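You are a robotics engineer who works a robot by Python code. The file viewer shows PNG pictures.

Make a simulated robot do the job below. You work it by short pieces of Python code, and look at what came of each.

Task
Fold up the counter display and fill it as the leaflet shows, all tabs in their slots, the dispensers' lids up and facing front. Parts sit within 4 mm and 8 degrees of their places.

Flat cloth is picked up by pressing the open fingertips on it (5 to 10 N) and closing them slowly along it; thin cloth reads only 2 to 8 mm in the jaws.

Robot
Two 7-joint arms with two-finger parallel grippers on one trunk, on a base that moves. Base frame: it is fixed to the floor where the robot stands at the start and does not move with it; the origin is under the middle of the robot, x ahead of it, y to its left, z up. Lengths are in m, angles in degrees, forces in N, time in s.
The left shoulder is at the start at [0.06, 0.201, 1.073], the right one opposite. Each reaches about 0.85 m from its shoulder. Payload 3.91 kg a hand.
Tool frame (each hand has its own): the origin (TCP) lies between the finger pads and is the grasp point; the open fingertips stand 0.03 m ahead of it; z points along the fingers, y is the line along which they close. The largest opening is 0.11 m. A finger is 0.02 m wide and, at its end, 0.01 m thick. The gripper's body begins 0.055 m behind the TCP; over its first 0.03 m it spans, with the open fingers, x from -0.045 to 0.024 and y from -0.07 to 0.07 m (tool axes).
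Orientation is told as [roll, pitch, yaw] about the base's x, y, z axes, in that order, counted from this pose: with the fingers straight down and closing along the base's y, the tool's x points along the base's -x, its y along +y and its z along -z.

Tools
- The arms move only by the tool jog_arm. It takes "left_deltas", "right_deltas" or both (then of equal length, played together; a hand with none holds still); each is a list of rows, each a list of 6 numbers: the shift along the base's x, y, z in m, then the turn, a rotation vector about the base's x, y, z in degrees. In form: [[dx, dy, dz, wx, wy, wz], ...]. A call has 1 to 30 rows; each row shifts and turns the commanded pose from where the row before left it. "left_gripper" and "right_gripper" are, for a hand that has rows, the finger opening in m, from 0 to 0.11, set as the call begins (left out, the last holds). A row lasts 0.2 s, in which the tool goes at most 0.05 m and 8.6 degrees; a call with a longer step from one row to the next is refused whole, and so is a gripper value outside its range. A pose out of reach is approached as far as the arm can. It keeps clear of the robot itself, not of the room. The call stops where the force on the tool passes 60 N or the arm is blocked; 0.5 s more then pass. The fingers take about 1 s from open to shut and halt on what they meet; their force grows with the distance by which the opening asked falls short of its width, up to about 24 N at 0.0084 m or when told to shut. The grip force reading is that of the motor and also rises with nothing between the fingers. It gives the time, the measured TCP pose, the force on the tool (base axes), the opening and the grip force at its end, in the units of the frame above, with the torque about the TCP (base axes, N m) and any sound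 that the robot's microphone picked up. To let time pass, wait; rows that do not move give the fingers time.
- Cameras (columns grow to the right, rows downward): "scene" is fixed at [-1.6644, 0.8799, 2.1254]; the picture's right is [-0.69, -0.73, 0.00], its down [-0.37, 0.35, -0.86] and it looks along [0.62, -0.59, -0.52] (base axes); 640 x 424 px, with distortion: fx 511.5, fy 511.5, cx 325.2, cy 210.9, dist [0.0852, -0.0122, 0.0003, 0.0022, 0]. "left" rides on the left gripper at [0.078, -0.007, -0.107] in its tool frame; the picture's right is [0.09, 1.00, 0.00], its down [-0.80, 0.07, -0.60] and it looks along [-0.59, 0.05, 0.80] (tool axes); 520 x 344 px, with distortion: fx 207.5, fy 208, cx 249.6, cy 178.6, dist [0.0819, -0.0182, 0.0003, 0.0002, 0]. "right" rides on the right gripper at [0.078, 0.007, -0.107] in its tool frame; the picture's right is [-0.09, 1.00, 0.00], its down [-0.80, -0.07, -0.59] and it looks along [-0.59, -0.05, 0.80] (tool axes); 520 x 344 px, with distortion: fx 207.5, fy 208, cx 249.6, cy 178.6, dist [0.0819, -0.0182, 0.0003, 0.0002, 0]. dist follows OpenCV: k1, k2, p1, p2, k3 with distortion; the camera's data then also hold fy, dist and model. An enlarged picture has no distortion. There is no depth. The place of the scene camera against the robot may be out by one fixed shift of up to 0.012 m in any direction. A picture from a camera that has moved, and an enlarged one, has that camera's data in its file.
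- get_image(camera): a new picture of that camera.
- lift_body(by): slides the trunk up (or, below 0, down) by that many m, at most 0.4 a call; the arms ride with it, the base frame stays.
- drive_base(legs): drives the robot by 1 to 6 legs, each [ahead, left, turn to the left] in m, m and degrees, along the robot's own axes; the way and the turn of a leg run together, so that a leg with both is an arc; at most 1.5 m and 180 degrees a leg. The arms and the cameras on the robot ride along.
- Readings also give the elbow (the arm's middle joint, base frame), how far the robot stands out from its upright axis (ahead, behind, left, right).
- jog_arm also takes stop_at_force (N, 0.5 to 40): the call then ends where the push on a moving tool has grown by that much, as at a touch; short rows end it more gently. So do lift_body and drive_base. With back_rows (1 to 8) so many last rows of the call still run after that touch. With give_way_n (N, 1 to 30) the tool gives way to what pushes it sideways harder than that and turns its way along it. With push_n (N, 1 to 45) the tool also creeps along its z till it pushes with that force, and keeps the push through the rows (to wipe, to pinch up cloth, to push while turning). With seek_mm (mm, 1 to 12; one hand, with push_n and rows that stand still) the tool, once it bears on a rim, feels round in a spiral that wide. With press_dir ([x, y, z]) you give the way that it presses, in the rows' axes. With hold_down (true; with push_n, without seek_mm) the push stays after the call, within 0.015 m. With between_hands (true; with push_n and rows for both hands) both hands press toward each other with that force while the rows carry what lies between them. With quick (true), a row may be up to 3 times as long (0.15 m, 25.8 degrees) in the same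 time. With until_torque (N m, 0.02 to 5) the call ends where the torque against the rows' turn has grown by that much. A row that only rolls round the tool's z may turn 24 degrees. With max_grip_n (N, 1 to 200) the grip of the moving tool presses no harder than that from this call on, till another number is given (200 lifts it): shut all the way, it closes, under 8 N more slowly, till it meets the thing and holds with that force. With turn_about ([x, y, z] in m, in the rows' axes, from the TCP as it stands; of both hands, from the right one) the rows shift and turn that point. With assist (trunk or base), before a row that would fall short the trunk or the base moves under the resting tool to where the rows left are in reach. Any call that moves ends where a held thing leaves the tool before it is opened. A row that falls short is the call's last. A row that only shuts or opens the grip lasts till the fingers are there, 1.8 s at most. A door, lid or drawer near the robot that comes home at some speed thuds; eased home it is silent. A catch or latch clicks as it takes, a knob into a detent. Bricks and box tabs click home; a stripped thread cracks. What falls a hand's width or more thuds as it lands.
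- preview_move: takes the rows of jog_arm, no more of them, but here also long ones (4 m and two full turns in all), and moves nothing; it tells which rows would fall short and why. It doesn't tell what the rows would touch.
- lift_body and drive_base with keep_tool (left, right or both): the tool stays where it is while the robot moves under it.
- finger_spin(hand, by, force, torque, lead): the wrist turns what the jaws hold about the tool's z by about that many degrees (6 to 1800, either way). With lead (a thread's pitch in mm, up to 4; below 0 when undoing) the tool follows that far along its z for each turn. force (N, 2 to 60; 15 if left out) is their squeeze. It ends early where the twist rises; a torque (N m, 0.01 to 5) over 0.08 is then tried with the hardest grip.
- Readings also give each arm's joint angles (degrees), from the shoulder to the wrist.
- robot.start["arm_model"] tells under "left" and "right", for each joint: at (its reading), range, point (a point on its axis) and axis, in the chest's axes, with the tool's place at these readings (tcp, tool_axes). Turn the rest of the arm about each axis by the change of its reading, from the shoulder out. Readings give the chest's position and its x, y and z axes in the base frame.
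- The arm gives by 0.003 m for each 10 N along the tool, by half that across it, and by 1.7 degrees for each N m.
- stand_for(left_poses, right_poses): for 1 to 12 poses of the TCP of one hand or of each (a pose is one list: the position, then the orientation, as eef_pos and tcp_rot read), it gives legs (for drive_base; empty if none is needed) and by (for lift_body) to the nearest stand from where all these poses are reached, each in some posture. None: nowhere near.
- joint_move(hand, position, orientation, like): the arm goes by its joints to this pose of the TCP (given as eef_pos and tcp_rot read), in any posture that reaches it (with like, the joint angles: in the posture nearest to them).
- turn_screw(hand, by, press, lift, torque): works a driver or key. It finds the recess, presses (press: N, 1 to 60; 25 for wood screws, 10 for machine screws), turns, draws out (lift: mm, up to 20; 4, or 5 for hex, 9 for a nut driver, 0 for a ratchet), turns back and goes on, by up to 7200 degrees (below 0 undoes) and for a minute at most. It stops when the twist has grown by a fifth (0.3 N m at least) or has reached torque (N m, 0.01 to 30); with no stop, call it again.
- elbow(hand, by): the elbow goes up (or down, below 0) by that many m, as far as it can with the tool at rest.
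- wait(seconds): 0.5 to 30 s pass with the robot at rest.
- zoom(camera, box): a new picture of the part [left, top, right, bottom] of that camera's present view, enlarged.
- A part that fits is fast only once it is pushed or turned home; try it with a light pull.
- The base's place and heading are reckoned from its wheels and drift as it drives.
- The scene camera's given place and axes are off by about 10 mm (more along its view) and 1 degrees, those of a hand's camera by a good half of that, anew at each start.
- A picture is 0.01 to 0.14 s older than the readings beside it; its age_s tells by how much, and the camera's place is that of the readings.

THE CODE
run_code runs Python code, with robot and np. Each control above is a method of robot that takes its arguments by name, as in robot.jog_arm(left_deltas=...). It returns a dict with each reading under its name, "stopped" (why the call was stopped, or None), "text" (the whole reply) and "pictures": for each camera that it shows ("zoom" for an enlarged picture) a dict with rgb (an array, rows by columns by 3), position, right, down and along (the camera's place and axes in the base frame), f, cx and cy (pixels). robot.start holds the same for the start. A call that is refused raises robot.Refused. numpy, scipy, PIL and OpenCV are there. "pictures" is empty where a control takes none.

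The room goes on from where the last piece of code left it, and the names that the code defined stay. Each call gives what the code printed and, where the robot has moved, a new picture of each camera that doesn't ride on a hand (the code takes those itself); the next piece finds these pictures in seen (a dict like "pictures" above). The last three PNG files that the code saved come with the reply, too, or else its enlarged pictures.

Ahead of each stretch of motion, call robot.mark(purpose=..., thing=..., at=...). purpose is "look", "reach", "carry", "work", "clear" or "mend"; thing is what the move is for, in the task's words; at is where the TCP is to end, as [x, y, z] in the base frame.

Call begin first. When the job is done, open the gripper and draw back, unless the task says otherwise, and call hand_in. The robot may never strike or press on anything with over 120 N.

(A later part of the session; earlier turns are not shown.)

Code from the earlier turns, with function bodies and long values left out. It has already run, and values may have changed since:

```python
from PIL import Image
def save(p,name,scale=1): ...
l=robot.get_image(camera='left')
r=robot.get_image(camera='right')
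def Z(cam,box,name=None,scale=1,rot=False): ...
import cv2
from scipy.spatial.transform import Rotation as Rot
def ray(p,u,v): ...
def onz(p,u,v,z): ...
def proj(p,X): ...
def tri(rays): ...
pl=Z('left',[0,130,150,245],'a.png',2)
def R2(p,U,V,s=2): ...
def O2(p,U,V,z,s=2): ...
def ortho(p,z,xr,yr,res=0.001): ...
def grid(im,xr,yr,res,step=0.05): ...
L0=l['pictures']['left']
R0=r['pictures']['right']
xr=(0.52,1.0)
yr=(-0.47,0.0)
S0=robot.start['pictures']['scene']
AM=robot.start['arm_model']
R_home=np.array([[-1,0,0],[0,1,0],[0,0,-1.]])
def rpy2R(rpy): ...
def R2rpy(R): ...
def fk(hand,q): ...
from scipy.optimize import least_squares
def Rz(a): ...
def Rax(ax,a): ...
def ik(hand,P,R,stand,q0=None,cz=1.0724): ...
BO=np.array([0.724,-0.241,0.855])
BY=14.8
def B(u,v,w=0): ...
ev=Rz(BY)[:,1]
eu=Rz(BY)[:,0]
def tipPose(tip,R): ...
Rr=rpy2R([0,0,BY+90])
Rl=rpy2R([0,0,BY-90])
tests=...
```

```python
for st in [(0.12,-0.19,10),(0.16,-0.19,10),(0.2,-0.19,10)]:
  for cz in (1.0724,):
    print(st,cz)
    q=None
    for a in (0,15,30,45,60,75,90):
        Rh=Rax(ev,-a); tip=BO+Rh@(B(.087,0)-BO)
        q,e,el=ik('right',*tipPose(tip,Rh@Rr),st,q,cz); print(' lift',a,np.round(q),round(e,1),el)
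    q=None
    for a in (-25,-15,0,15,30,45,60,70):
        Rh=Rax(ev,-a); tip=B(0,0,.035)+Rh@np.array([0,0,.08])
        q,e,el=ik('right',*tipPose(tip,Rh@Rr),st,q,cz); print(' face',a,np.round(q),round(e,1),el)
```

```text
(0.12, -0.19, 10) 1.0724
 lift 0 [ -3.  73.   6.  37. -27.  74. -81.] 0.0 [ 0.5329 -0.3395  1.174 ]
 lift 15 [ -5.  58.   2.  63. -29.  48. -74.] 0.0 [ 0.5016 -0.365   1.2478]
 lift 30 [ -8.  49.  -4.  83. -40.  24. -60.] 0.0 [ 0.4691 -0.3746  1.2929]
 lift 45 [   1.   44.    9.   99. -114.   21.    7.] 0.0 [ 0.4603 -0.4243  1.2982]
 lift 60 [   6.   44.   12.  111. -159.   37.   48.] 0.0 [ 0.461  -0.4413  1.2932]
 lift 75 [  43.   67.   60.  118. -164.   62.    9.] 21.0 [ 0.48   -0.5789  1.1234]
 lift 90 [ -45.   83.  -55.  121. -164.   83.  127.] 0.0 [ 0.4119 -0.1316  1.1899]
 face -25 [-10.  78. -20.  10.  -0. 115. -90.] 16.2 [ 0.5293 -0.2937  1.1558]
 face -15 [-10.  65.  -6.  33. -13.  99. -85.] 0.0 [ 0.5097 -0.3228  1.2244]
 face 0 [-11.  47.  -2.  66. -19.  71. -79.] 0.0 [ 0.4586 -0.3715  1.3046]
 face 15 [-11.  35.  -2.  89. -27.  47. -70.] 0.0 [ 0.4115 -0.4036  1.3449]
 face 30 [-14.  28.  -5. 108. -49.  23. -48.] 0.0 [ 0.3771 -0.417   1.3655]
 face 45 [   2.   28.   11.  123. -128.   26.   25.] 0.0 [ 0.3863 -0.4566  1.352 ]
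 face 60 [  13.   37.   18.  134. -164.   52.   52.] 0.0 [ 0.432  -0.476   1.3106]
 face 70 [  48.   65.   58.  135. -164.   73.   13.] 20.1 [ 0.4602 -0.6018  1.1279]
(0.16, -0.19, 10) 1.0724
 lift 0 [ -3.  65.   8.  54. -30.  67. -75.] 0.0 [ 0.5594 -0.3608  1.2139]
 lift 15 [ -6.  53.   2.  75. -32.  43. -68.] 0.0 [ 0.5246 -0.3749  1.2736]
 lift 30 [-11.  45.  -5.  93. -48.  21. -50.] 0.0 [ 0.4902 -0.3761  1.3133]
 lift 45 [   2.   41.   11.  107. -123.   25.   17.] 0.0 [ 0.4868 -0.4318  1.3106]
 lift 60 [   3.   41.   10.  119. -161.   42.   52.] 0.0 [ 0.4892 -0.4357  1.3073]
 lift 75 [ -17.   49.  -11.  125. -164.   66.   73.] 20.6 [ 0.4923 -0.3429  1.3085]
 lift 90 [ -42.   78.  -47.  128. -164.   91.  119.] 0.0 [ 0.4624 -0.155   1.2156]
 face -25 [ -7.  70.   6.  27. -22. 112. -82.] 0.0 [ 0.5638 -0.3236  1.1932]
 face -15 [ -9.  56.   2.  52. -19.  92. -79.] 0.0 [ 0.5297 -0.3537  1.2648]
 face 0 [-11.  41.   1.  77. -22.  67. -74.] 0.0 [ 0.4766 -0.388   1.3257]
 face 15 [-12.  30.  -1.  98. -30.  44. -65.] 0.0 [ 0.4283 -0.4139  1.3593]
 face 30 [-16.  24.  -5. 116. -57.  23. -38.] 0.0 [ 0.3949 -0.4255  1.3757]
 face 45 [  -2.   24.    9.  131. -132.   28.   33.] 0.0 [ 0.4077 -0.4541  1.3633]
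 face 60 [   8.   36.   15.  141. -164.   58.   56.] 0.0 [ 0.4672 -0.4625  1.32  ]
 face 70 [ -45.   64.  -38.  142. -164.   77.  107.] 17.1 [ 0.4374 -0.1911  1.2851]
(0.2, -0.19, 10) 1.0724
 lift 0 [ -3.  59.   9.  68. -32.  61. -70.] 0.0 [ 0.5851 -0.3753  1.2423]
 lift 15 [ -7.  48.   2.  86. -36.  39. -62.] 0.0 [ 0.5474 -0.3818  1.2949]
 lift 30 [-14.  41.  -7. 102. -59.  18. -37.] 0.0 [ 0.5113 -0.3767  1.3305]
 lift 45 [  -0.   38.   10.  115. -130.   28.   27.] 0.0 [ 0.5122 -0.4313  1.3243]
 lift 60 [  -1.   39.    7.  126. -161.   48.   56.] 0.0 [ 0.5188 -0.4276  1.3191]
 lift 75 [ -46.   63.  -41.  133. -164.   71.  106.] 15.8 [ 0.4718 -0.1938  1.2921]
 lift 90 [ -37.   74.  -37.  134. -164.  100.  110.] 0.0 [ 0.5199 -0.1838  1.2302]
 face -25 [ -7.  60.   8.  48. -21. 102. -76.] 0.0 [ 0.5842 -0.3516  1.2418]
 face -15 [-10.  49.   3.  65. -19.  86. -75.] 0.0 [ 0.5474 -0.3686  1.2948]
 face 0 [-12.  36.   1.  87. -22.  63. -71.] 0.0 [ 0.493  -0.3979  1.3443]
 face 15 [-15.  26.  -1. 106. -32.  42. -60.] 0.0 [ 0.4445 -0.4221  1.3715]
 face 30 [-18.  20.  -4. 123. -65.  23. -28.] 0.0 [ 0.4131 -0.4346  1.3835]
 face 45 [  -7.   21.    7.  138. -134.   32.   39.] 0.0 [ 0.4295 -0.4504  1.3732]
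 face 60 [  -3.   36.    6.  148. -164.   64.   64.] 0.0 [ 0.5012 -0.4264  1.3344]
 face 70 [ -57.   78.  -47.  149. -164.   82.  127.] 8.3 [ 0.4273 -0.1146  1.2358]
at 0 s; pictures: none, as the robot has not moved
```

```python
for st in [(0.22,-0.15,0),(0.22,-0.2,0)]:
  for nm,RR in (('camL',Rl),('camR',Rr)):
    print(st,nm)
    q=None
    for a in (0,15,30,45,60,75,90):
        Rh=Rax(ev,-a); tip=BO+Rh@(B(.087,0)-BO)
        q,e,el=ik('left',*tipPose(tip,Rh@RR),st,q); print(' lift',a,np.round(q),round(e,1),el)
    q=None
    for a in (-25,-15,0,15,30,45,60,70):
        Rh=Rax(ev,-a); tip=B(0,0,.035)+Rh@np.array([0,0,.08])
        q,e,el=ik('left',*tipPose(tip,Rh@RR),st,q); print(' face',a,np.round(q),round(e,1),el)
  for t in (0,15,30):
    q,e,el=ik('right',*tipPose(B(-.07,-.125),Rax(eu,t)@Rr),st); print(' hold',t,np.round(q),round(e,1),el)
```

```text
(0.22, -0.15, 0) camL
 lift 0 [-24.  75.   4.  48. -24.  69. -38.] 0.0 [ 0.5752 -0.045   1.2034]
 lift 15 [-32.  66.  -1.  65. -34.  54. -25.] 0.0 [ 0.5424 -0.0542  1.2561]
 lift 30 [-39.  62.  -5.  78. -53.  45.  -3.] 0.0 [ 0.5102 -0.0699  1.2872]
 lift 45 [-45.  61.  -5.  88. -78.  47.  24.] 0.0 [ 0.4878 -0.0879  1.2989]
 lift 60 [-49.  64.  -4.  94. -97.  59.  45.] 0.0 [ 0.4767 -0.1121  1.2927]
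 lift 75 [ -53.   70.   -3.   97. -106.   74.   59.] 0.0 [ 0.4704 -0.146   1.2692]
 lift 90 [ -55.   79.   -3.   96. -111.   90.   67.] 0.0 [ 0.467  -0.182   1.2289]
 face -25 [-25.  79.   5.  22.  -5. 106. -44.] 0.0 [ 0.5791 -0.0572  1.1833]
 face -15 [-29.  67.   1.  44.  -7.  90. -42.] 0.0 [ 0.5501 -0.0458  1.2494]
 face 0 [-36.  57.  -1.  65. -16.  71. -33.] 0.0 [ 0.5061 -0.0414  1.305 ]
 face 15 [-44.  51.  -3.  80. -30.  58. -17.] 0.0 [ 0.4672 -0.0479  1.3352]
 face 30 [-52.  50.  -4.  92. -50.  51.   6.] 0.0 [ 0.437  -0.0681  1.3465]
 face 45 [-59.  54.  -4. 100. -71.  53.  32.] 0.0 [ 0.4187 -0.1028  1.339 ]
 face 60 [-64.  63.  -4. 103. -86.  64.  53.] 0.0 [ 0.4095 -0.1504  1.3103]
 face 70 [-66.  71.  -3. 102. -92.  73.  63.] 0.0 [ 0.4086 -0.1834  1.2784]
(0.22, -0.15, 0) camR
 lift 0 [-29.  75.  -7.  48. -12.  67. 137.] 0.0 [ 0.5639 -0.0665  1.2106]
 lift 15 [-34.  66.  -6.  65. -29.  52. 152.] 0.0 [ 0.5356 -0.0648  1.2592]
 lift 30 [-44.  63. -13.  78. -44.  41. 172.] 0.0 [ 0.4938 -0.0913  1.291 ]
 lift 45 [-71.  73. -47.  88. -22.  24. 172.] 0.0 [ 0.3838 -0.2009  1.2717]
 lift 60 [-88.  90. -64.  94.  -3.  16. 172.] 0.0 [ 0.2906 -0.2665  1.1872]
 lift 75 [-100.  111.  -74.   97.   15.   17.  172.] 0.0 [ 0.2214 -0.2818  1.0651]
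 lift 90 [-108.  118.  -75.  100.   19.   18.  172.] 29.9 [ 0.1886 -0.2704  1.0211]
 face -25 [-26.  79.  -1.  22.   1. 106. 135.] 0.0 [ 0.5763 -0.0626  1.1855]
 face -15 [-30.  67.  -1.  44.  -5.  90. 138.] 0.0 [ 0.5482 -0.0489  1.2505]
 face 0 [-37.  57.  -2.  65. -16.  71. 147.] 0.0 [ 0.5051 -0.0427  1.3055]
 face 15 [-44.  51.  -3.  80. -30.  58. 163.] 0.0 [ 0.4667 -0.0484  1.3354]
 face 30 [-67.  54. -26.  92. -28.  42. 172.] 0.0 [ 0.3826 -0.1157  1.3476]
 face 45 [-92.  70. -51. 100. -11.  29. 172.] 0.0 [ 0.2694 -0.2066  1.291 ]
 face 60 [-107.   92.  -62.  103.    6.   24.  172.] 0.0 [ 0.1809 -0.2556  1.1751]
 face 70 [-115.  108.  -67.  102.   18.   25.  172.] 0.0 [ 0.1418 -0.2577  1.0766]
 hold 0 [ 10.  39.  10. 102. -38.  46. -79.] 0.0 [ 0.4868 -0.4773  1.3074]
 hold 15 [  21.   40.   14.   96.  -20.   49. -100.] 0.0 [ 0.4824 -0.5121  1.2893]
 hold 30 [  28.   44.   16.   89.   -5.   57. -116.] 0.0 [ 0.486  -0.54    1.2616]
(0.22, -0.2, 0) camL
 lift 0 [-20.  69.   5.  56. -25.  65. -41.] 0.0 [ 0.5758 -0.0581  1.2225]
 lift 15 [-27.  61.  -1.  72. -36.  50. -27.] 0.0 [ 0.542  -0.0697  1.2724]
 lift 30 [-35.  57.  -5.  85. -57.  41.  -2.] 0.0 [ 0.5106 -0.0863  1.3025]
 lift 45 [-40.  56.  -4.  96. -86.  45.  28.] 0.0 [ 0.4929 -0.1021  1.3129]
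 lift 60 [ -44.   59.   -3.  103. -104.   58.   50.] 0.0 [ 0.4873 -0.1268  1.3058]
 lift 75 [ -48.   66.   -2.  106. -113.   75.   64.] 0.0 [ 0.4864 -0.1648  1.2814]
 lift 90 [ -50.   75.   -3.  105. -116.   93.   72.] 0.0 [ 0.488  -0.2056  1.2389]
 face -25 [-20.  71.   5.  35.  -7. 101. -47.] 0.0 [ 0.5779 -0.0648  1.2154]
 face -15 [-25.  61.   1.  53.  -9.  86. -45.] 0.0 [ 0.5464 -0.0595  1.27  ]
 face 0 [-32.  51.  -1.  73. -18.  68. -36.] 0.0 [ 0.5011 -0.056   1.3208]
 face 15 [-40.  45.  -3.  88. -32.  54. -19.] 0.0 [ 0.4626 -0.0619  1.3492]
 face 30 [-48.  44.  -4. 100. -54.  47.   7.] 0.0 [ 0.4356 -0.0818  1.3604]
 face 45 [-55.  49.  -4. 109. -78.  51.  37.] 0.0 [ 0.4244 -0.1181  1.3534]
 face 60 [-60.  58.  -3. 112. -93.  63.  59.] 0.0 [ 0.4227 -0.1722  1.3245]
 face 70 [-62.  67.  -2. 112. -98.  74.  69.] 0.0 [ 0.4251 -0.2112  1.2911]
(0.22, -0.2, 0) camR
 lift 0 [-26.  69.  -9.  56. -12.  63. 133.] 0.0 [ 0.5635 -0.0869  1.2319]
 lift 15 [-30.  61.  -7.  72. -30.  48. 150.] 0.0 [ 0.5347 -0.0836  1.2765]
 lift 30 [-41.  58. -15.  85. -47.  36. 172.] 0.0 [ 0.4934 -0.1133  1.3073]
 lift 45 [-70.  70. -49.  96. -25.  17. 172.] 0.0 [ 0.3873 -0.2381  1.2852]
 lift 60 [-87.  88. -65. 103.  -6.   7. 172.] 0.0 [ 0.2973 -0.3122  1.1976]
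 lift 75 [-100.  109.  -72.  106.   14.    7.  172.] 0.0 [ 0.226  -0.3326  1.0747]
 lift 90 [-108.  118.  -73.  109.   20.    9.  172.] 27.5 [ 0.189  -0.3205  1.0211]
 face -25 [-23.  71.  -3.  35.   0. 101. 130.] 0.0 [ 0.5725 -0.0772  1.2202]
 face -15 [-26.  61.  -2.  53.  -6.  86. 134.] 0.0 [ 0.5436 -0.0649  1.272 ]
 face 0 [-33.  51.  -2.  73. -17.  68. 144.] 0.0 [ 0.4997 -0.0581  1.3215]
 face 15 [-40.  45.  -3.  88. -32.  54. 161.] 0.0 [ 0.4619 -0.0627  1.3495]
 face 30 [-66.  48. -28. 100. -32.  38. 172.] 0.0 [ 0.3819 -0.1365  1.3636]
 face 45 [-92.  66. -54. 109. -15.  22. 172.] 0.0 [ 0.2703 -0.2428  1.3064]
 face 60 [-107.   89.  -62.  112.    4.   15.  172.] 0.0 [ 0.182  -0.3012  1.1884]
 face 70 [-115.  105.  -64.  112.   17.   16.  172.] 0.0 [ 0.1396 -0.3064  1.0889]
 hold 0 [  4.  41.  10. 102. -39.  46. -71.] 0.0 [ 0.5005 -0.5032  1.3066]
 hold 15 [ 15.  42.  15.  98. -22.  47. -92.] 0.0 [ 0.4957 -0.5428  1.2899]
 hold 30 [  24.   45.   18.   93.   -6.   53. -110.] 0.0 [ 0.4974 -0.5748  1.2634]
at 0 s; pictures: none, as the robot has not moved
```

```python
robot.mark(purpose='reach',thing='counter display blank',at=[0.612,0.043,1.207])
s=robot.drive_base(legs=[[0.22,-0.17,0]])
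print(s['text'])
Z('scene',[58,105,165,180],'a.png',2)
Z('scene',[78,118,128,153],'b.png',2)
Z('scene',[85,143,150,183],'c.png',2);
```

```text
time_s: 2.3
left_eef_pos: [0.6153, 0.0454, 1.2056]
left_tcp_rot: [0.0, 0.1, -0.3]
left_force: [-0.6, -0.2, 0.0]
left_wrist_torque: [0.02, -0.01, 0.0]
left_gripper_width: 0.11
left_gripper_force: 0.1
left_joint angles: [-18.9, 6.0, -1.4, 86.6, -18.9, 93.6, 17.4]
left_elbow: [0.3189, 0.1439, 1.3952]
right_eef_pos: [0.5739, -0.3006, 1.1507]
right_tcp_rot: [0.0, 0.2, -0.4]
right_force: [-0.6, 0.0, 0.0]
right_wrist_torque: [-0.03, 0.03, 0.01]
right_gripper_width: 0.1099
right_gripper_force: 0.0
right_joint angles: [-17.5, 6.3, 12.4, 101.3, -18.7, 83.4, 34.0]
right_elbow: [0.3169, -0.4732, 1.3913]
trunk travel left (down, up): [-0.517, 0.073]
robot x, y, heading: [0.2209, -0.1646, -0.6]
stands out: [0.44, 0.287, 0.377, 0.38]
chest position: [0.2235, -0.1641, 1.0724]
chest axes: [[1.0, -0.0069, -0.0016], [0.0069, 1.0, 0.0], [0.0016, 0.0, 1.0]]
at 2 s; pictures: scene, a.png, b.png, c.png
```

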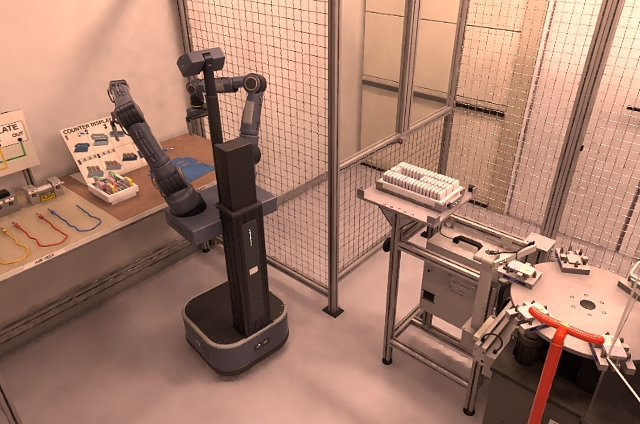

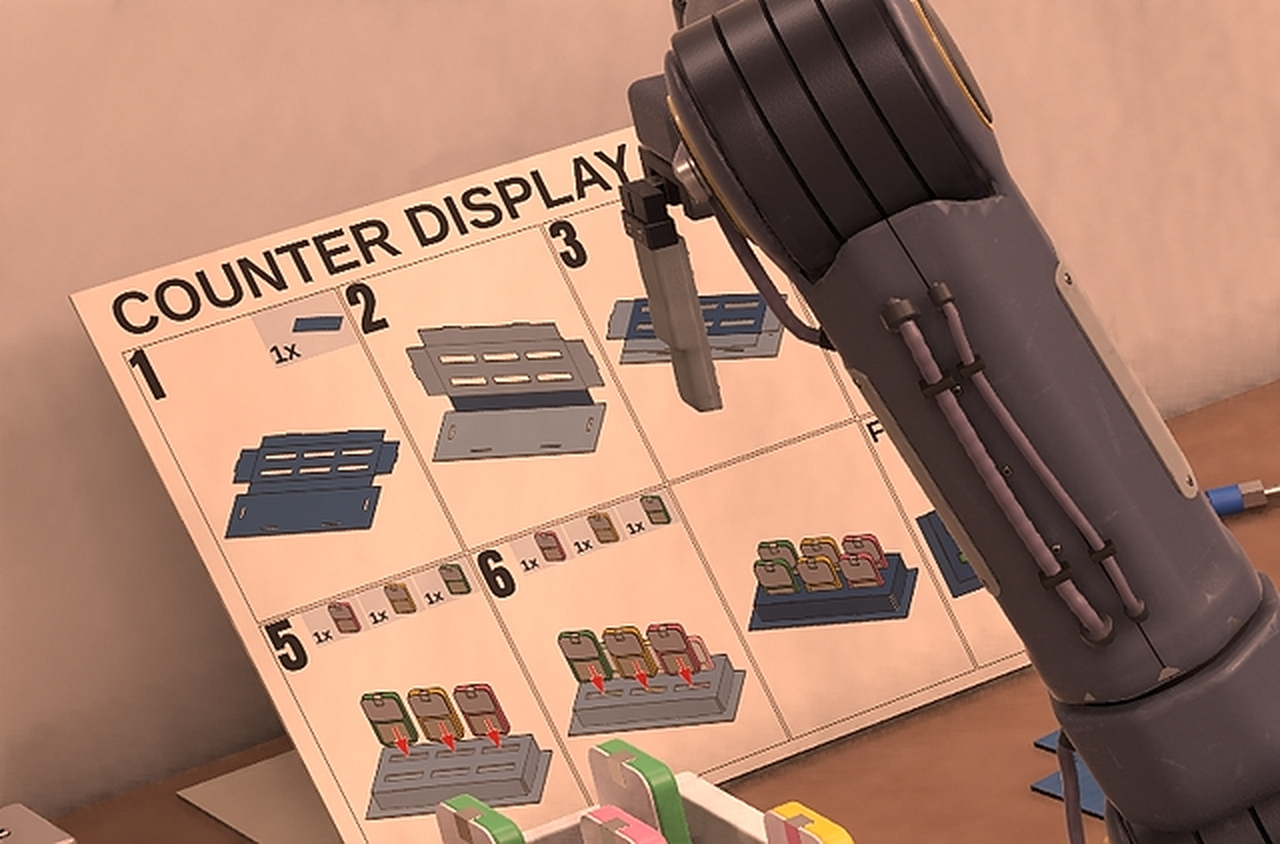

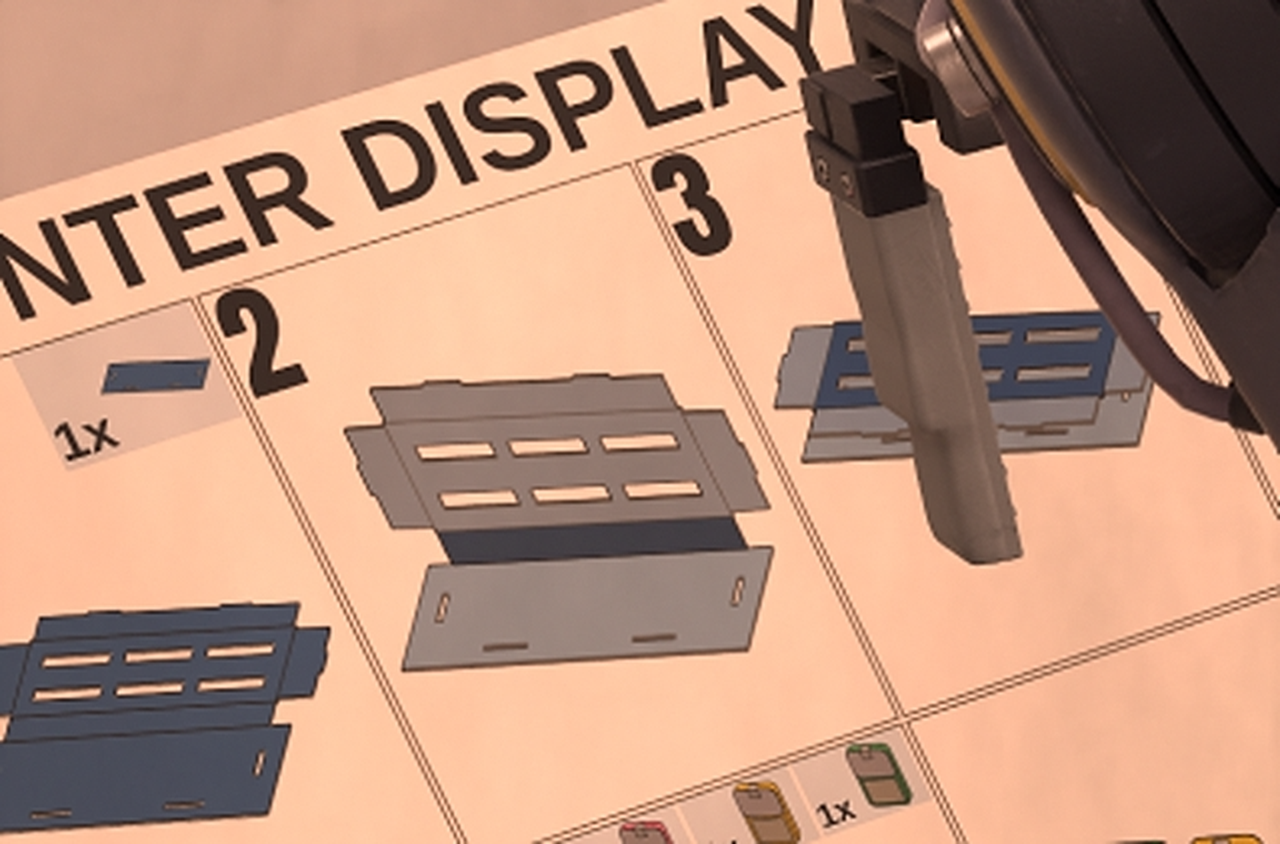

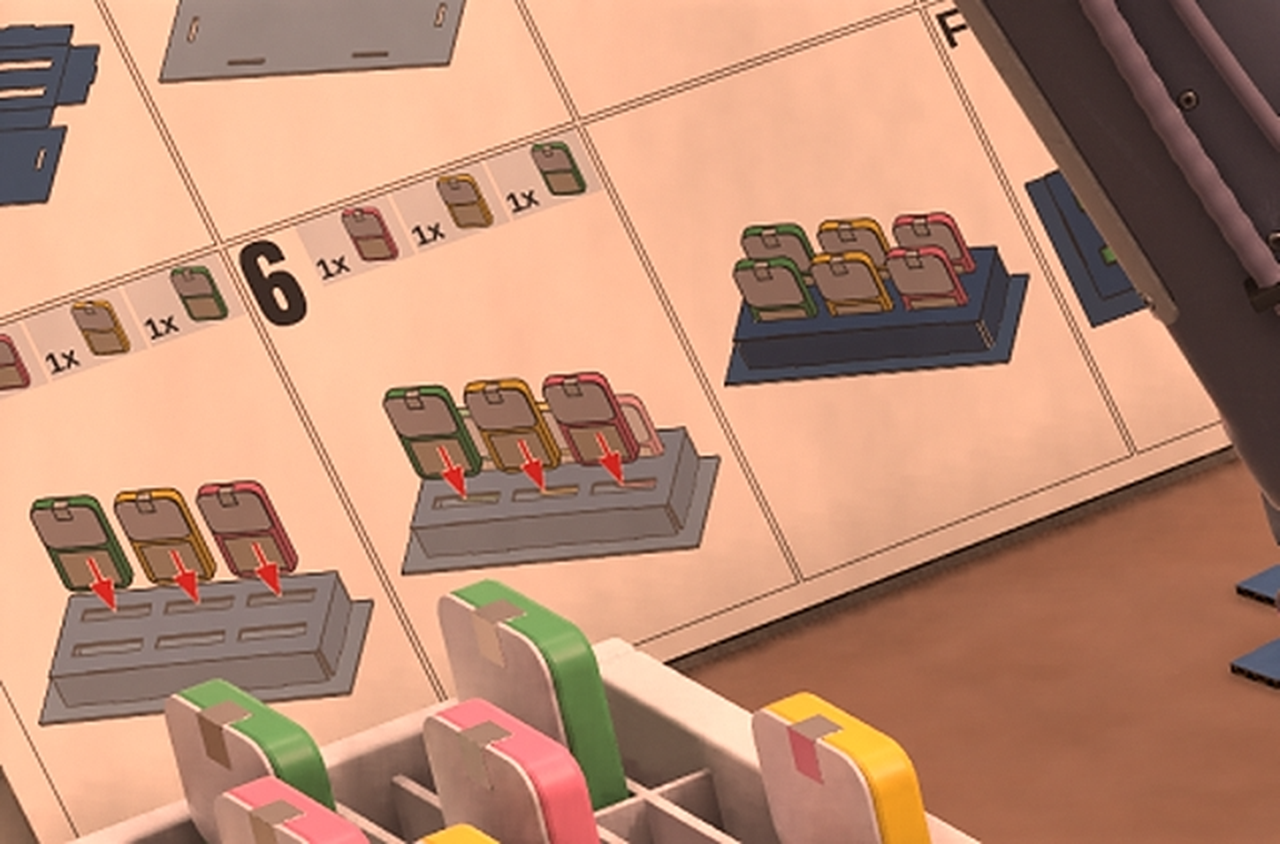

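```python
ST=s
L1=robot.get_image(camera='left')['pictures']['left']; R1=robot.get_image(camera='right')['pictures']['right']
save(L1,'a.png',2); save(R1,'b.png',2)
g=robot.get_image(camera='left'); print(g.keys())
```

```text
dict_keys(['stopped', 'text', 'taken', 'pictures'])
at 2 s; pictures: a.png, b.png
```

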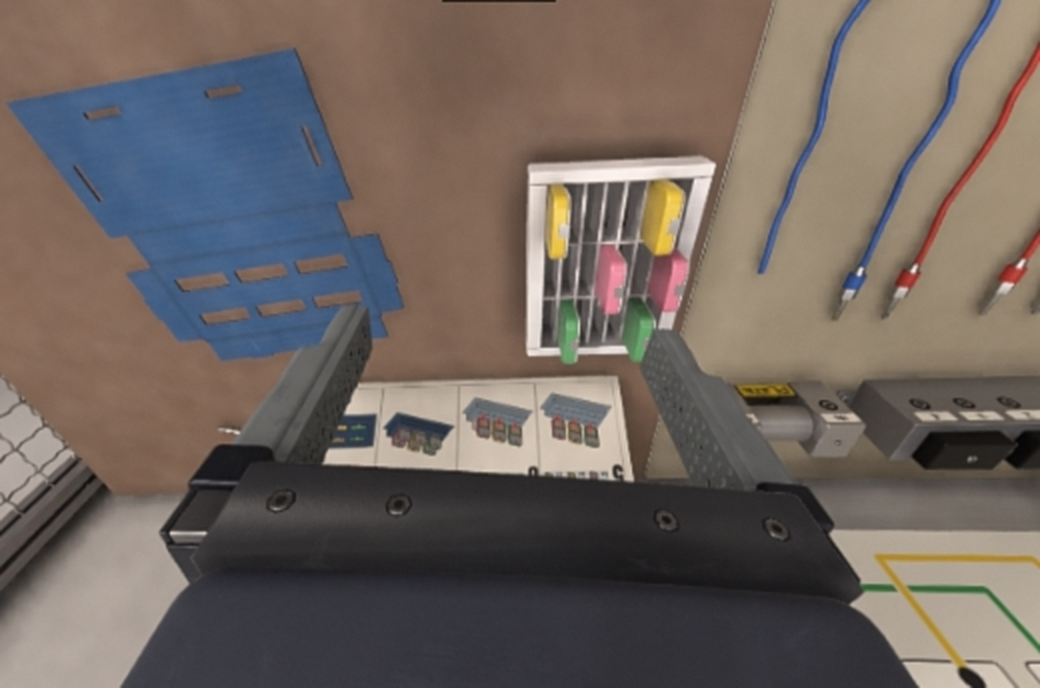

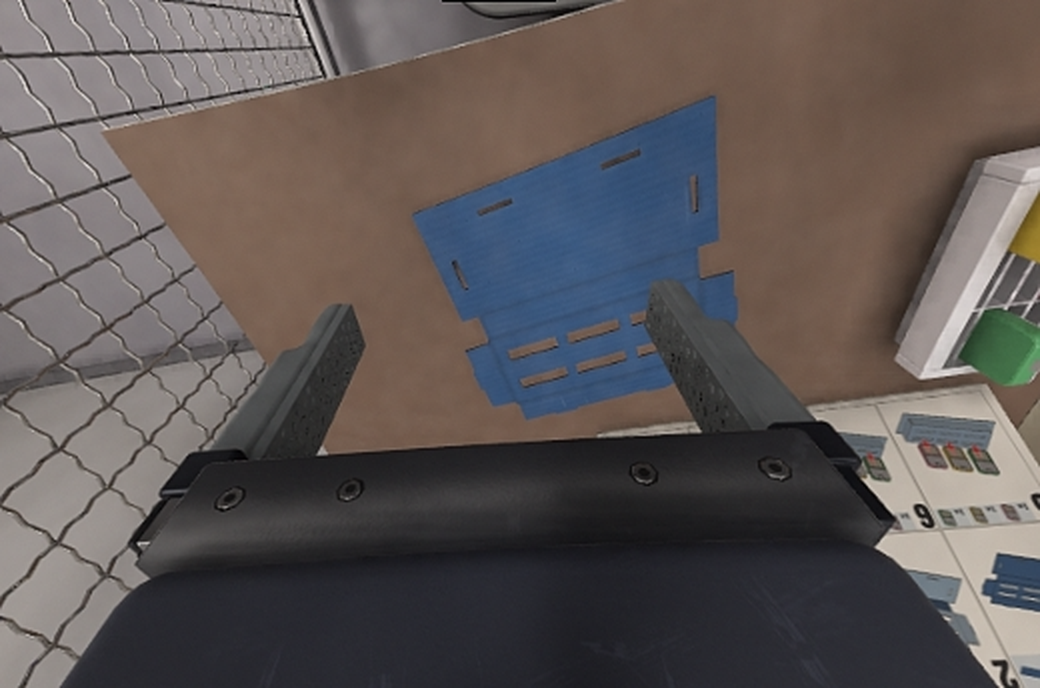

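```python
def pose(hand,s=None):
    s=s or ST
    return np.array(s[hand+'_eef_pos'],float),rpy2R(s[hand+'_tcp_rot'])
def ZZ(cam,box,name=None,scale=2):
    p=dict(Z(cam,box,name,scale)); p['cam']=cam
    if cam!='scene': p['tcp']=pose(cam); p['w']=ST[cam+'_gripper_width']
    return p
def GI(cam,name=None,scale=2):
    p=dict(robot.get_image(camera=cam)['pictures'][cam]); p['cam']=cam
    if cam!='scene': p['tcp']=pose(cam); p['w']=ST[cam+'_gripper_width']
    if name: save(p,name,scale)
    return p
V1=[ZZ('left',[0,15,190,125]),ZZ('left',[55,95,210,190]),ZZ('right',[200,40,370,155]),ZZ('right',[225,115,375,215])]
Bin1=ZZ('left',[230,72,395,187],'c.png')
FL=[ZZ('left',[120,140,210,200]),ZZ('left',[295,150,385,210])]
FR=[ZZ('right',[120,140,210,200]),ZZ('right',[295,130,385,190])]
def orthoB(p,w,ur,vr,res=0.0004,O=None,Y=None):
    O=BO if O is None else O; Y=BY if Y is None else Y
    us=np.arange(ur[1],ur[0],-res); vs=np.arange(vr[1],vr[0],-res)
    V,U=np.meshgrid(vs,us)
    P=O+np.stack([U.ravel(),V.ravel(),np.full(U.size,w)],1)@Rz(Y).T
    uv=proj(p,P).astype(np.float32).reshape(U.shape+(2,))
    return cv2.remap(np.asarray(p['rgb']).astype(np.uint8),uv[...,0],uv[...,1],cv2.INTER_CUBIC)
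ur=(-.15,.2);vr=(-.18,.18)
for n,(a,b) in (('a.png',V1[:2]),('b.png',V1[2:])):
    A=orthoB(a,0,ur,vr);Bb=orthoB(b,0,ur,vr); m=cv2.erode((Bb.sum(2)>0).astype(np.uint8),np.ones((9,9)))>0; A[m]=Bb[m]
    Image.fromarray(grid(A,ur,vr,.0004,.02)).save(n)
for p in (V1[0],V1[2]):
    P,R=p['tcp']; print(R.T@(p['position']-P),R.T@p['right'],R.T@p['down'],R.T@p['along'])
```

```text
[ 0.0769 -0.0072 -0.108 ] [0.0872 0.9962 0.0013] [-0.8015  0.0709 -0.5937] [-0.5915  0.0508  0.8047]
[ 0.0774  0.0059 -0.1066] [-0.0881  0.9961  0.0005] [-0.8001 -0.0704 -0.5958] [-0.5934 -0.0528  0.8031]
at 2 s; pictures: c.png, a.png, b.png
```

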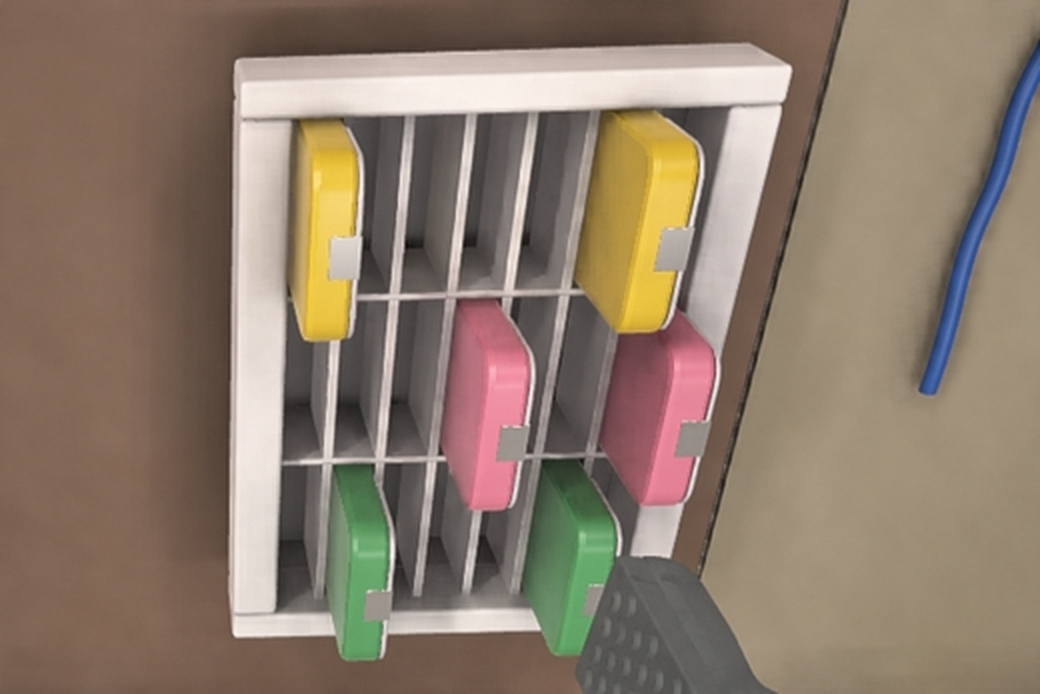

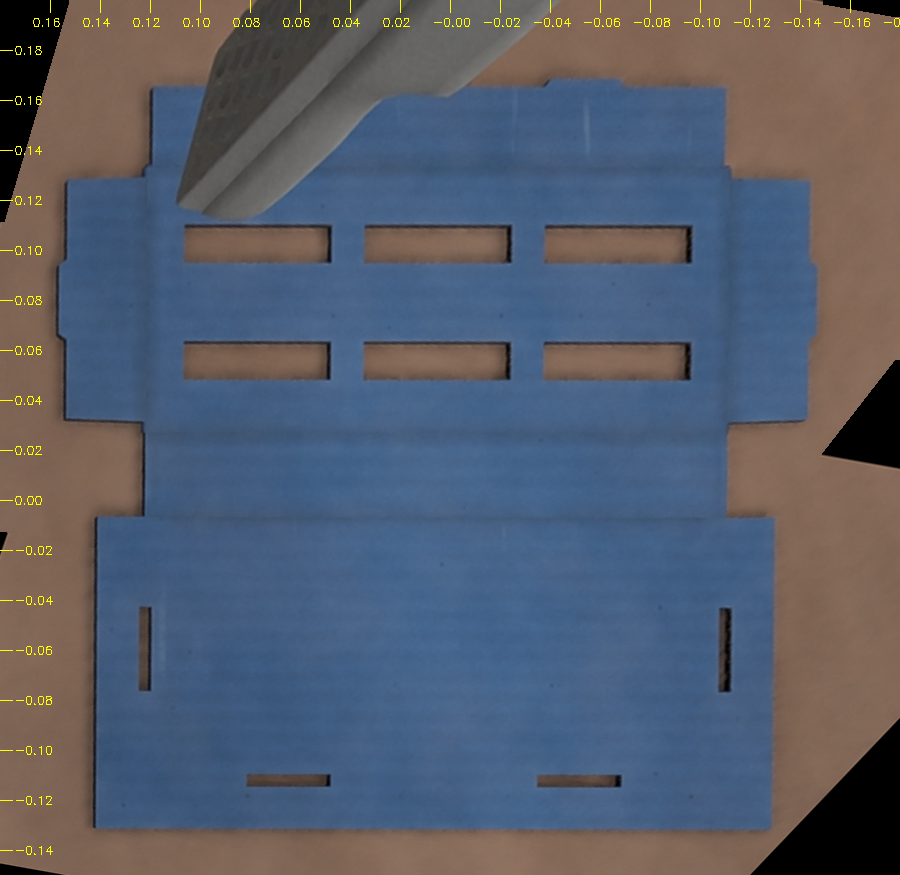

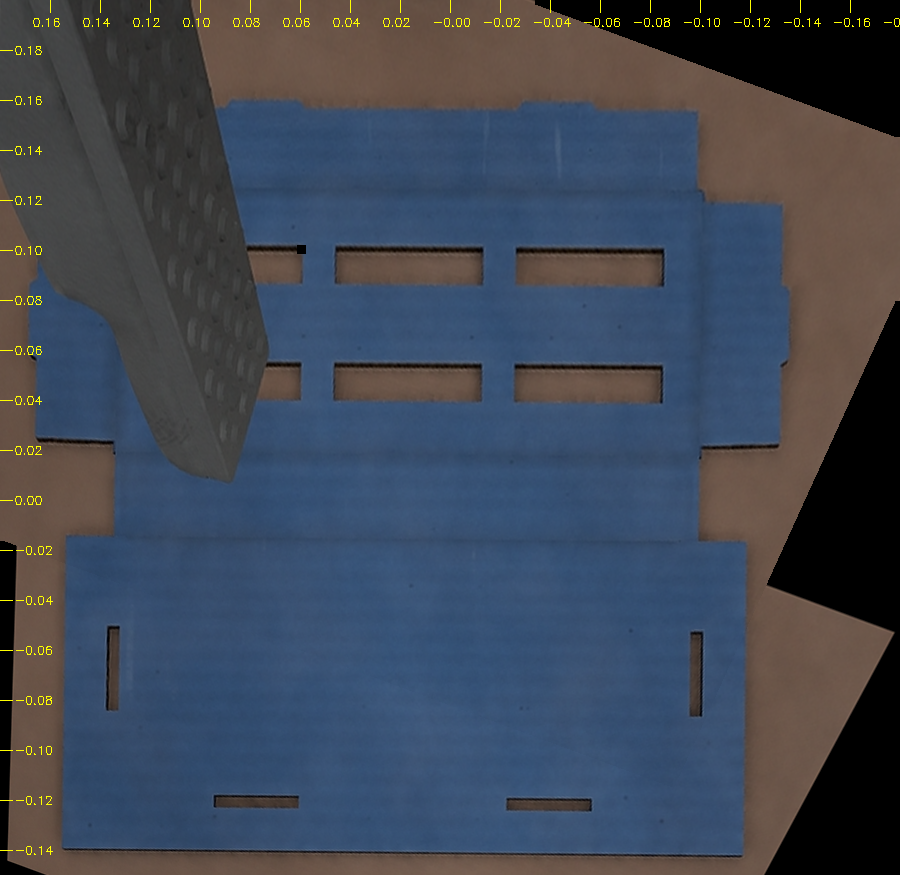

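```python
from scipy.spatial.transform import Slerp
from scipy.interpolate import PchipInterpolator, CubicSpline
BO=B(-0.011,0.011,0); BY=14.6
ev=Rz(BY)[:,1]; eu=Rz(BY)[:,0]; ez=np.array([0,0,1.])
Rr=rpy2R([0,0,BY+90]); Rl=rpy2R([0,0,BY-90])
def rows_from(poses):
    out=[]
    for (p0,r0),(p1,r1) in zip(poses[:-1],poses[1:]):
        out.append([float(x) for x in np.r_[p1-p0,np.degrees(Rot.from_matrix(r1@r0.T).as_rotvec())]])
    return out
def pathlen(way,vs,ws):
    return [max(np.linalg.norm(b[0]-a[0])/vs,np.degrees(Rot.from_matrix(b[1]@a[1].T).magnitude())/ws,1e-3) for a,b in zip(way[:-1],way[1:])]
def sample(way,n,vs,ws,ease=True):
    t=np.r_[0,np.cumsum(pathlen(way,vs,ws))]; t/=t[-1]
    w=np.ones(n)
    if ease and n>=5: w[0]=w[-1]=.45; w[1]=w[-2]=.85
    s=np.clip(np.r_[0,np.cumsum(w)]/w.sum(),0,1)
    P=PchipInterpolator(t,np.array([a[0] for a in way]))(s)
    Rs=Slerp(t,Rot.from_matrix([a[1] for a in way]))(s).as_matrix()
    return list(zip(P,Rs))
def plan(left=None,right=None,vs=0.035,ws=7.0,n=None,ease=True):
    ways={h:[pose(h)]+list(w) for h,w in (('left',left),('right',right)) if w is not None}
    if n is None: n=int(np.ceil(max(sum(pathlen(w,vs,ws)) for w in ways.values())))+(1 if ease else 0)
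    while True:
        rows={h+'_deltas':rows_from(sample(w,n,vs,ws,ease)) for h,w in ways.items()}
        A=np.vstack(list(rows.values()))
        if np.linalg.norm(A[:,:3],axis=1).max()<0.049 and np.linalg.norm(A[:,3:],axis=1).max()<8.5: return rows
        n+=1
def brief(s):
    for h in ('left','right'):
        print(h[0].upper(),s[h+'_eef_pos'],s[h+'_tcp_rot'],'F',s[h+'_force'],'T',s[h+'_wrist_torque'],'w',s[h+'_gripper_width'],'g',s[h+'_gripper_force'])
    ex=[x for x in s['text'].split('\n') if not x.startswith(('left_','right_','trunk','robot x','stands','chest','time_s'))]
    print('t',s['time_s'],'stopped',s['stopped'],ex)
def jog(quiet=False,**k):
    global ST
    ST=robot.jog_arm(**k)
    if not quiet: brief(ST)
    return ST
def mark(purpose,thing,at): robot.mark(purpose=purpose,thing=thing,at=[round(float(x),4) for x in at])
Rhold=Rax(eu,25)@Rr
Lh=tipPose(B(.086,0,.05),Rl); Rh_=tipPose(B(-.072,-.098,.04),Rhold)
rows=plan(left=[Lh],right=[Rh_])
print(len(rows['left_deltas']),robot.preview_move(**rows)['text'])
```

```text
17 every row is in reach
at 2 s; pictures: scene
```

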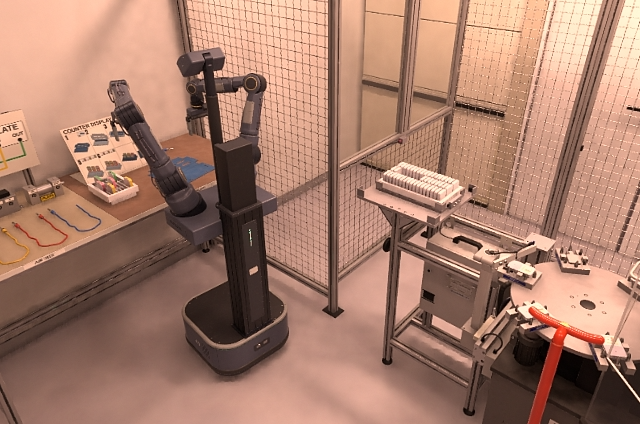

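```python
mark('reach','counter display blank',Lh[0])
jog(**rows,left_gripper=0.037,right_gripper=0.07)
print(ST['text'])
L2=GI('left','a.png'); R2i=GI('right','b.png')
for p in (L2,R2i):
    P,R=p['tcp']; print(R.T@(p['position']-P),R.T@p['right'],R.T@p['down'],R.T@p['along'])
print(Lh[0],R2rpy(Lh[1]),Rh_[0],R2rpy(Rh_[1]))
```

```text
L [0.7928, -0.2121, 0.9378] [-0.1, 0.0, -75.3] F [0.9, -0.1, -0.7] T [0.0, -0.04, 0.01] w 0.037 g 0.0
R [0.6676, -0.3577, 0.9222] [0.1, -25.2, 104.4] F [0.6, -0.3, -0.3] T [0.01, -0.03, 0.01] w 0.0701 g 0.0
t 6.9 stopped None ["left joints allow a turn about the tool's z of: [150.0, -240.0]", "right joints allow a turn about the tool's z of: [330.0, -110.0]"]
time_s: 6.9
left_eef_pos: [0.7928, -0.2121, 0.9378]
left_tcp_rot: [-0.1, 0.0, -75.3]
left_force: [0.9, -0.1, -0.7]
left_wrist_torque: [0.0, -0.04, 0.01]
left_gripper_width: 0.037
left_gripper_force: 0.0
left_joint angles: [-21.3, 64.4, 11.0, 58.2, -29.6, 70.1, -34.8]
left_elbow: [0.5671, -0.0216, 1.2494]
right_eef_pos: [0.6676, -0.3577, 0.9222]
right_tcp_rot: [0.1, -25.2, 104.4]
right_force: [0.6, -0.3, -0.3]
right_wrist_torque: [0.01, -0.03, 0.01]
right_gripper_width: 0.0701
right_gripper_force: 0.0
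right_joint angles: [21.1, 35.4, 18.2, 100.8, -8.6, 52.2, -103.5]
right_elbow: [0.4621, -0.5271, 1.3054]
left joints allow a turn about the tool's z of: [150.0, -240.0]
right joints allow a turn about the tool's z of: [330.0, -110.0]
trunk travel left (down, up): [-0.517, 0.073]
robot x, y, heading: [0.2208, -0.1645, -0.6]
stands out: [0.631, 0.287, 0.292, 0.437]
chest position: [0.2241, -0.1666, 1.0727]
chest axes: [[1.0, -0.0069, -0.0024], [0.0069, 1.0, 0.0009], [0.0024, -0.0009, 1.0]]
[ 0.0771 -0.0055 -0.104 ] [0.0867 0.9962 0.0008] [-0.7998  0.07   -0.596 ] [-0.5939  0.0511  0.8029]
[ 0.0777  0.0073 -0.1073] [-0.0879  0.9962 -0.0014] [-0.8014 -0.0716 -0.5938] [-0.5915 -0.0511  0.8046]
[ 0.7938 -0.2115  0.935 ] [  0.    0.  -75.4] [ 0.6688 -0.3584  0.9222] [  0.  -25.  104.6]
at 7 s; pictures: scene, a.png, b.png
```

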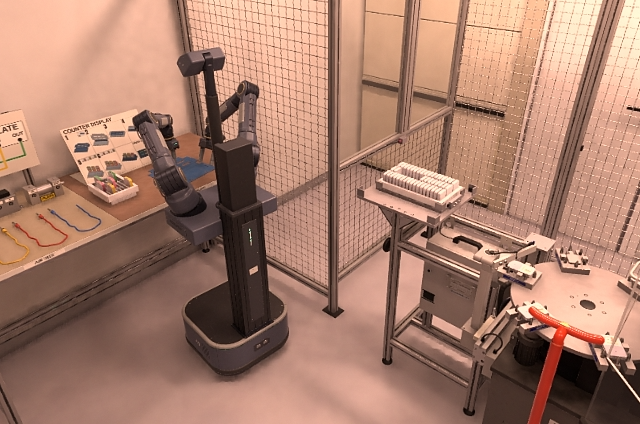

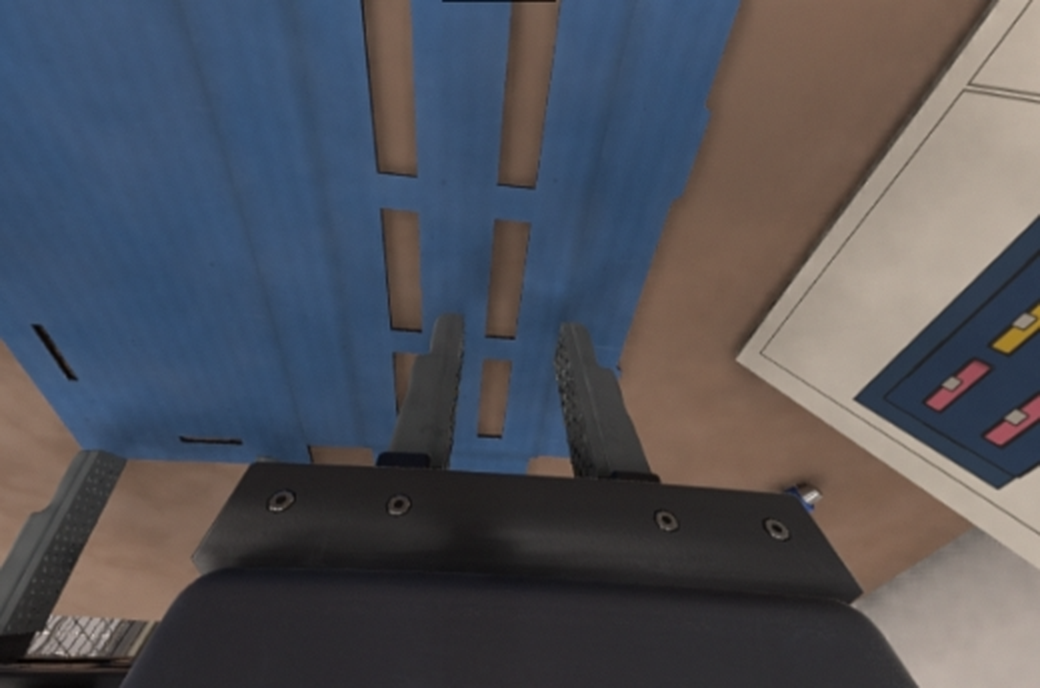

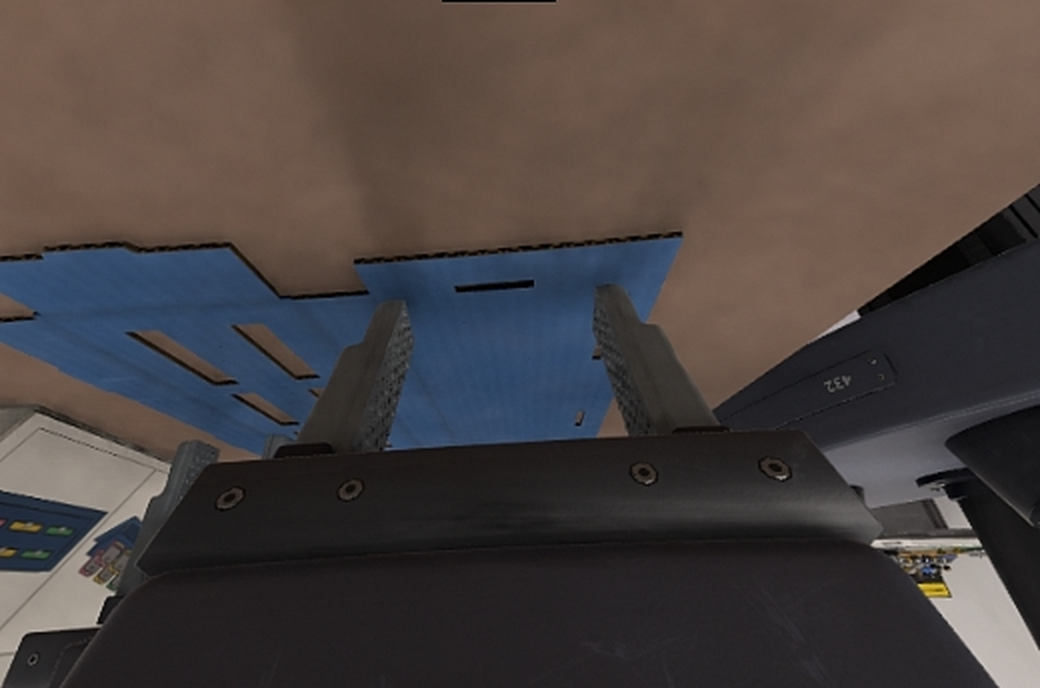

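```python
V2=[ZZ('left',[130,0,390,170]),ZZ('left',[140,95,340,240]),ZZ('left',[0,130,170,240]),ZZ('right',[165,100,355,225]),ZZ('right',[0,105,190,230])]
FL2=ZZ('left',[205,140,310,210]); FR2=[ZZ('right',[160,135,250,195]),ZZ('right',[265,130,355,190])]
def tile(ps,name,cols=2,scale=1):
    ims=[np.asarray(p['rgb'] if isinstance(p,dict) else p).astype(np.uint8) for p in ps]
    h=max(i.shape[0] for i in ims);w=max(i.shape[1] for i in ims)
    T=np.zeros((h*((len(ims)+cols-1)//cols),w*cols,3),np.uint8)
    for k,i in enumerate(ims): T[(k//cols)*h:(k//cols)*h+i.shape[0],(k%cols)*w:(k%cols)*w+i.shape[1]]=i
    im=Image.fromarray(T)
    if scale!=1: im=im.resize((int(im.width*scale),int(im.height*scale)),Image.LANCZOS)
    im.save(name)
NOM={'left':(np.array([0.078,-0.007,-0.107]),np.array([[0.0872,0.9962,0],[-0.8008,0.0701,-0.5948],[-0.5925,0.0518,0.8039]]).T),
     'right':(np.array([0.078,0.007,-0.107]),np.array([[-0.0872,0.9962,0],[-0.8008,-0.0701,-0.5948],[-0.5925,-0.0518,0.8039]]).T)}
for h in NOM: NOM[h]=(NOM[h][0],Rot.from_matrix(NOM[h][1]).as_matrix())
def toolcam(p,M=None):
    t,R=(M or NOM)[p['cam']]; q=dict(p); q.update(position=t,right=R[:,0],down=R[:,1],along=R[:,2]); return q
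def drawtips(p,M=None):
    im=np.asarray(p['rgb']).astype(np.uint8).copy(); w=p['w']
    for sx in (-.01,.01):
        for sy in (-1,1):
            u,v=proj(toolcam(p,M),[sx,sy*w/2,.03])[0]; cv2.circle(im,(int(u*16),int(v*16)),32,(255,0,0),1,cv2.LINE_AA,4)
    return im
tile([drawtips(p) for p in FL+[FL2]],'a.png',2,1.3)
tile([drawtips(p) for p in FR+FR2],'b.png',2,1.3)
tile(V2[1:],'c.png',2,1.3)
```

```text
at 7 s; pictures: a.png, b.png, c.png
```

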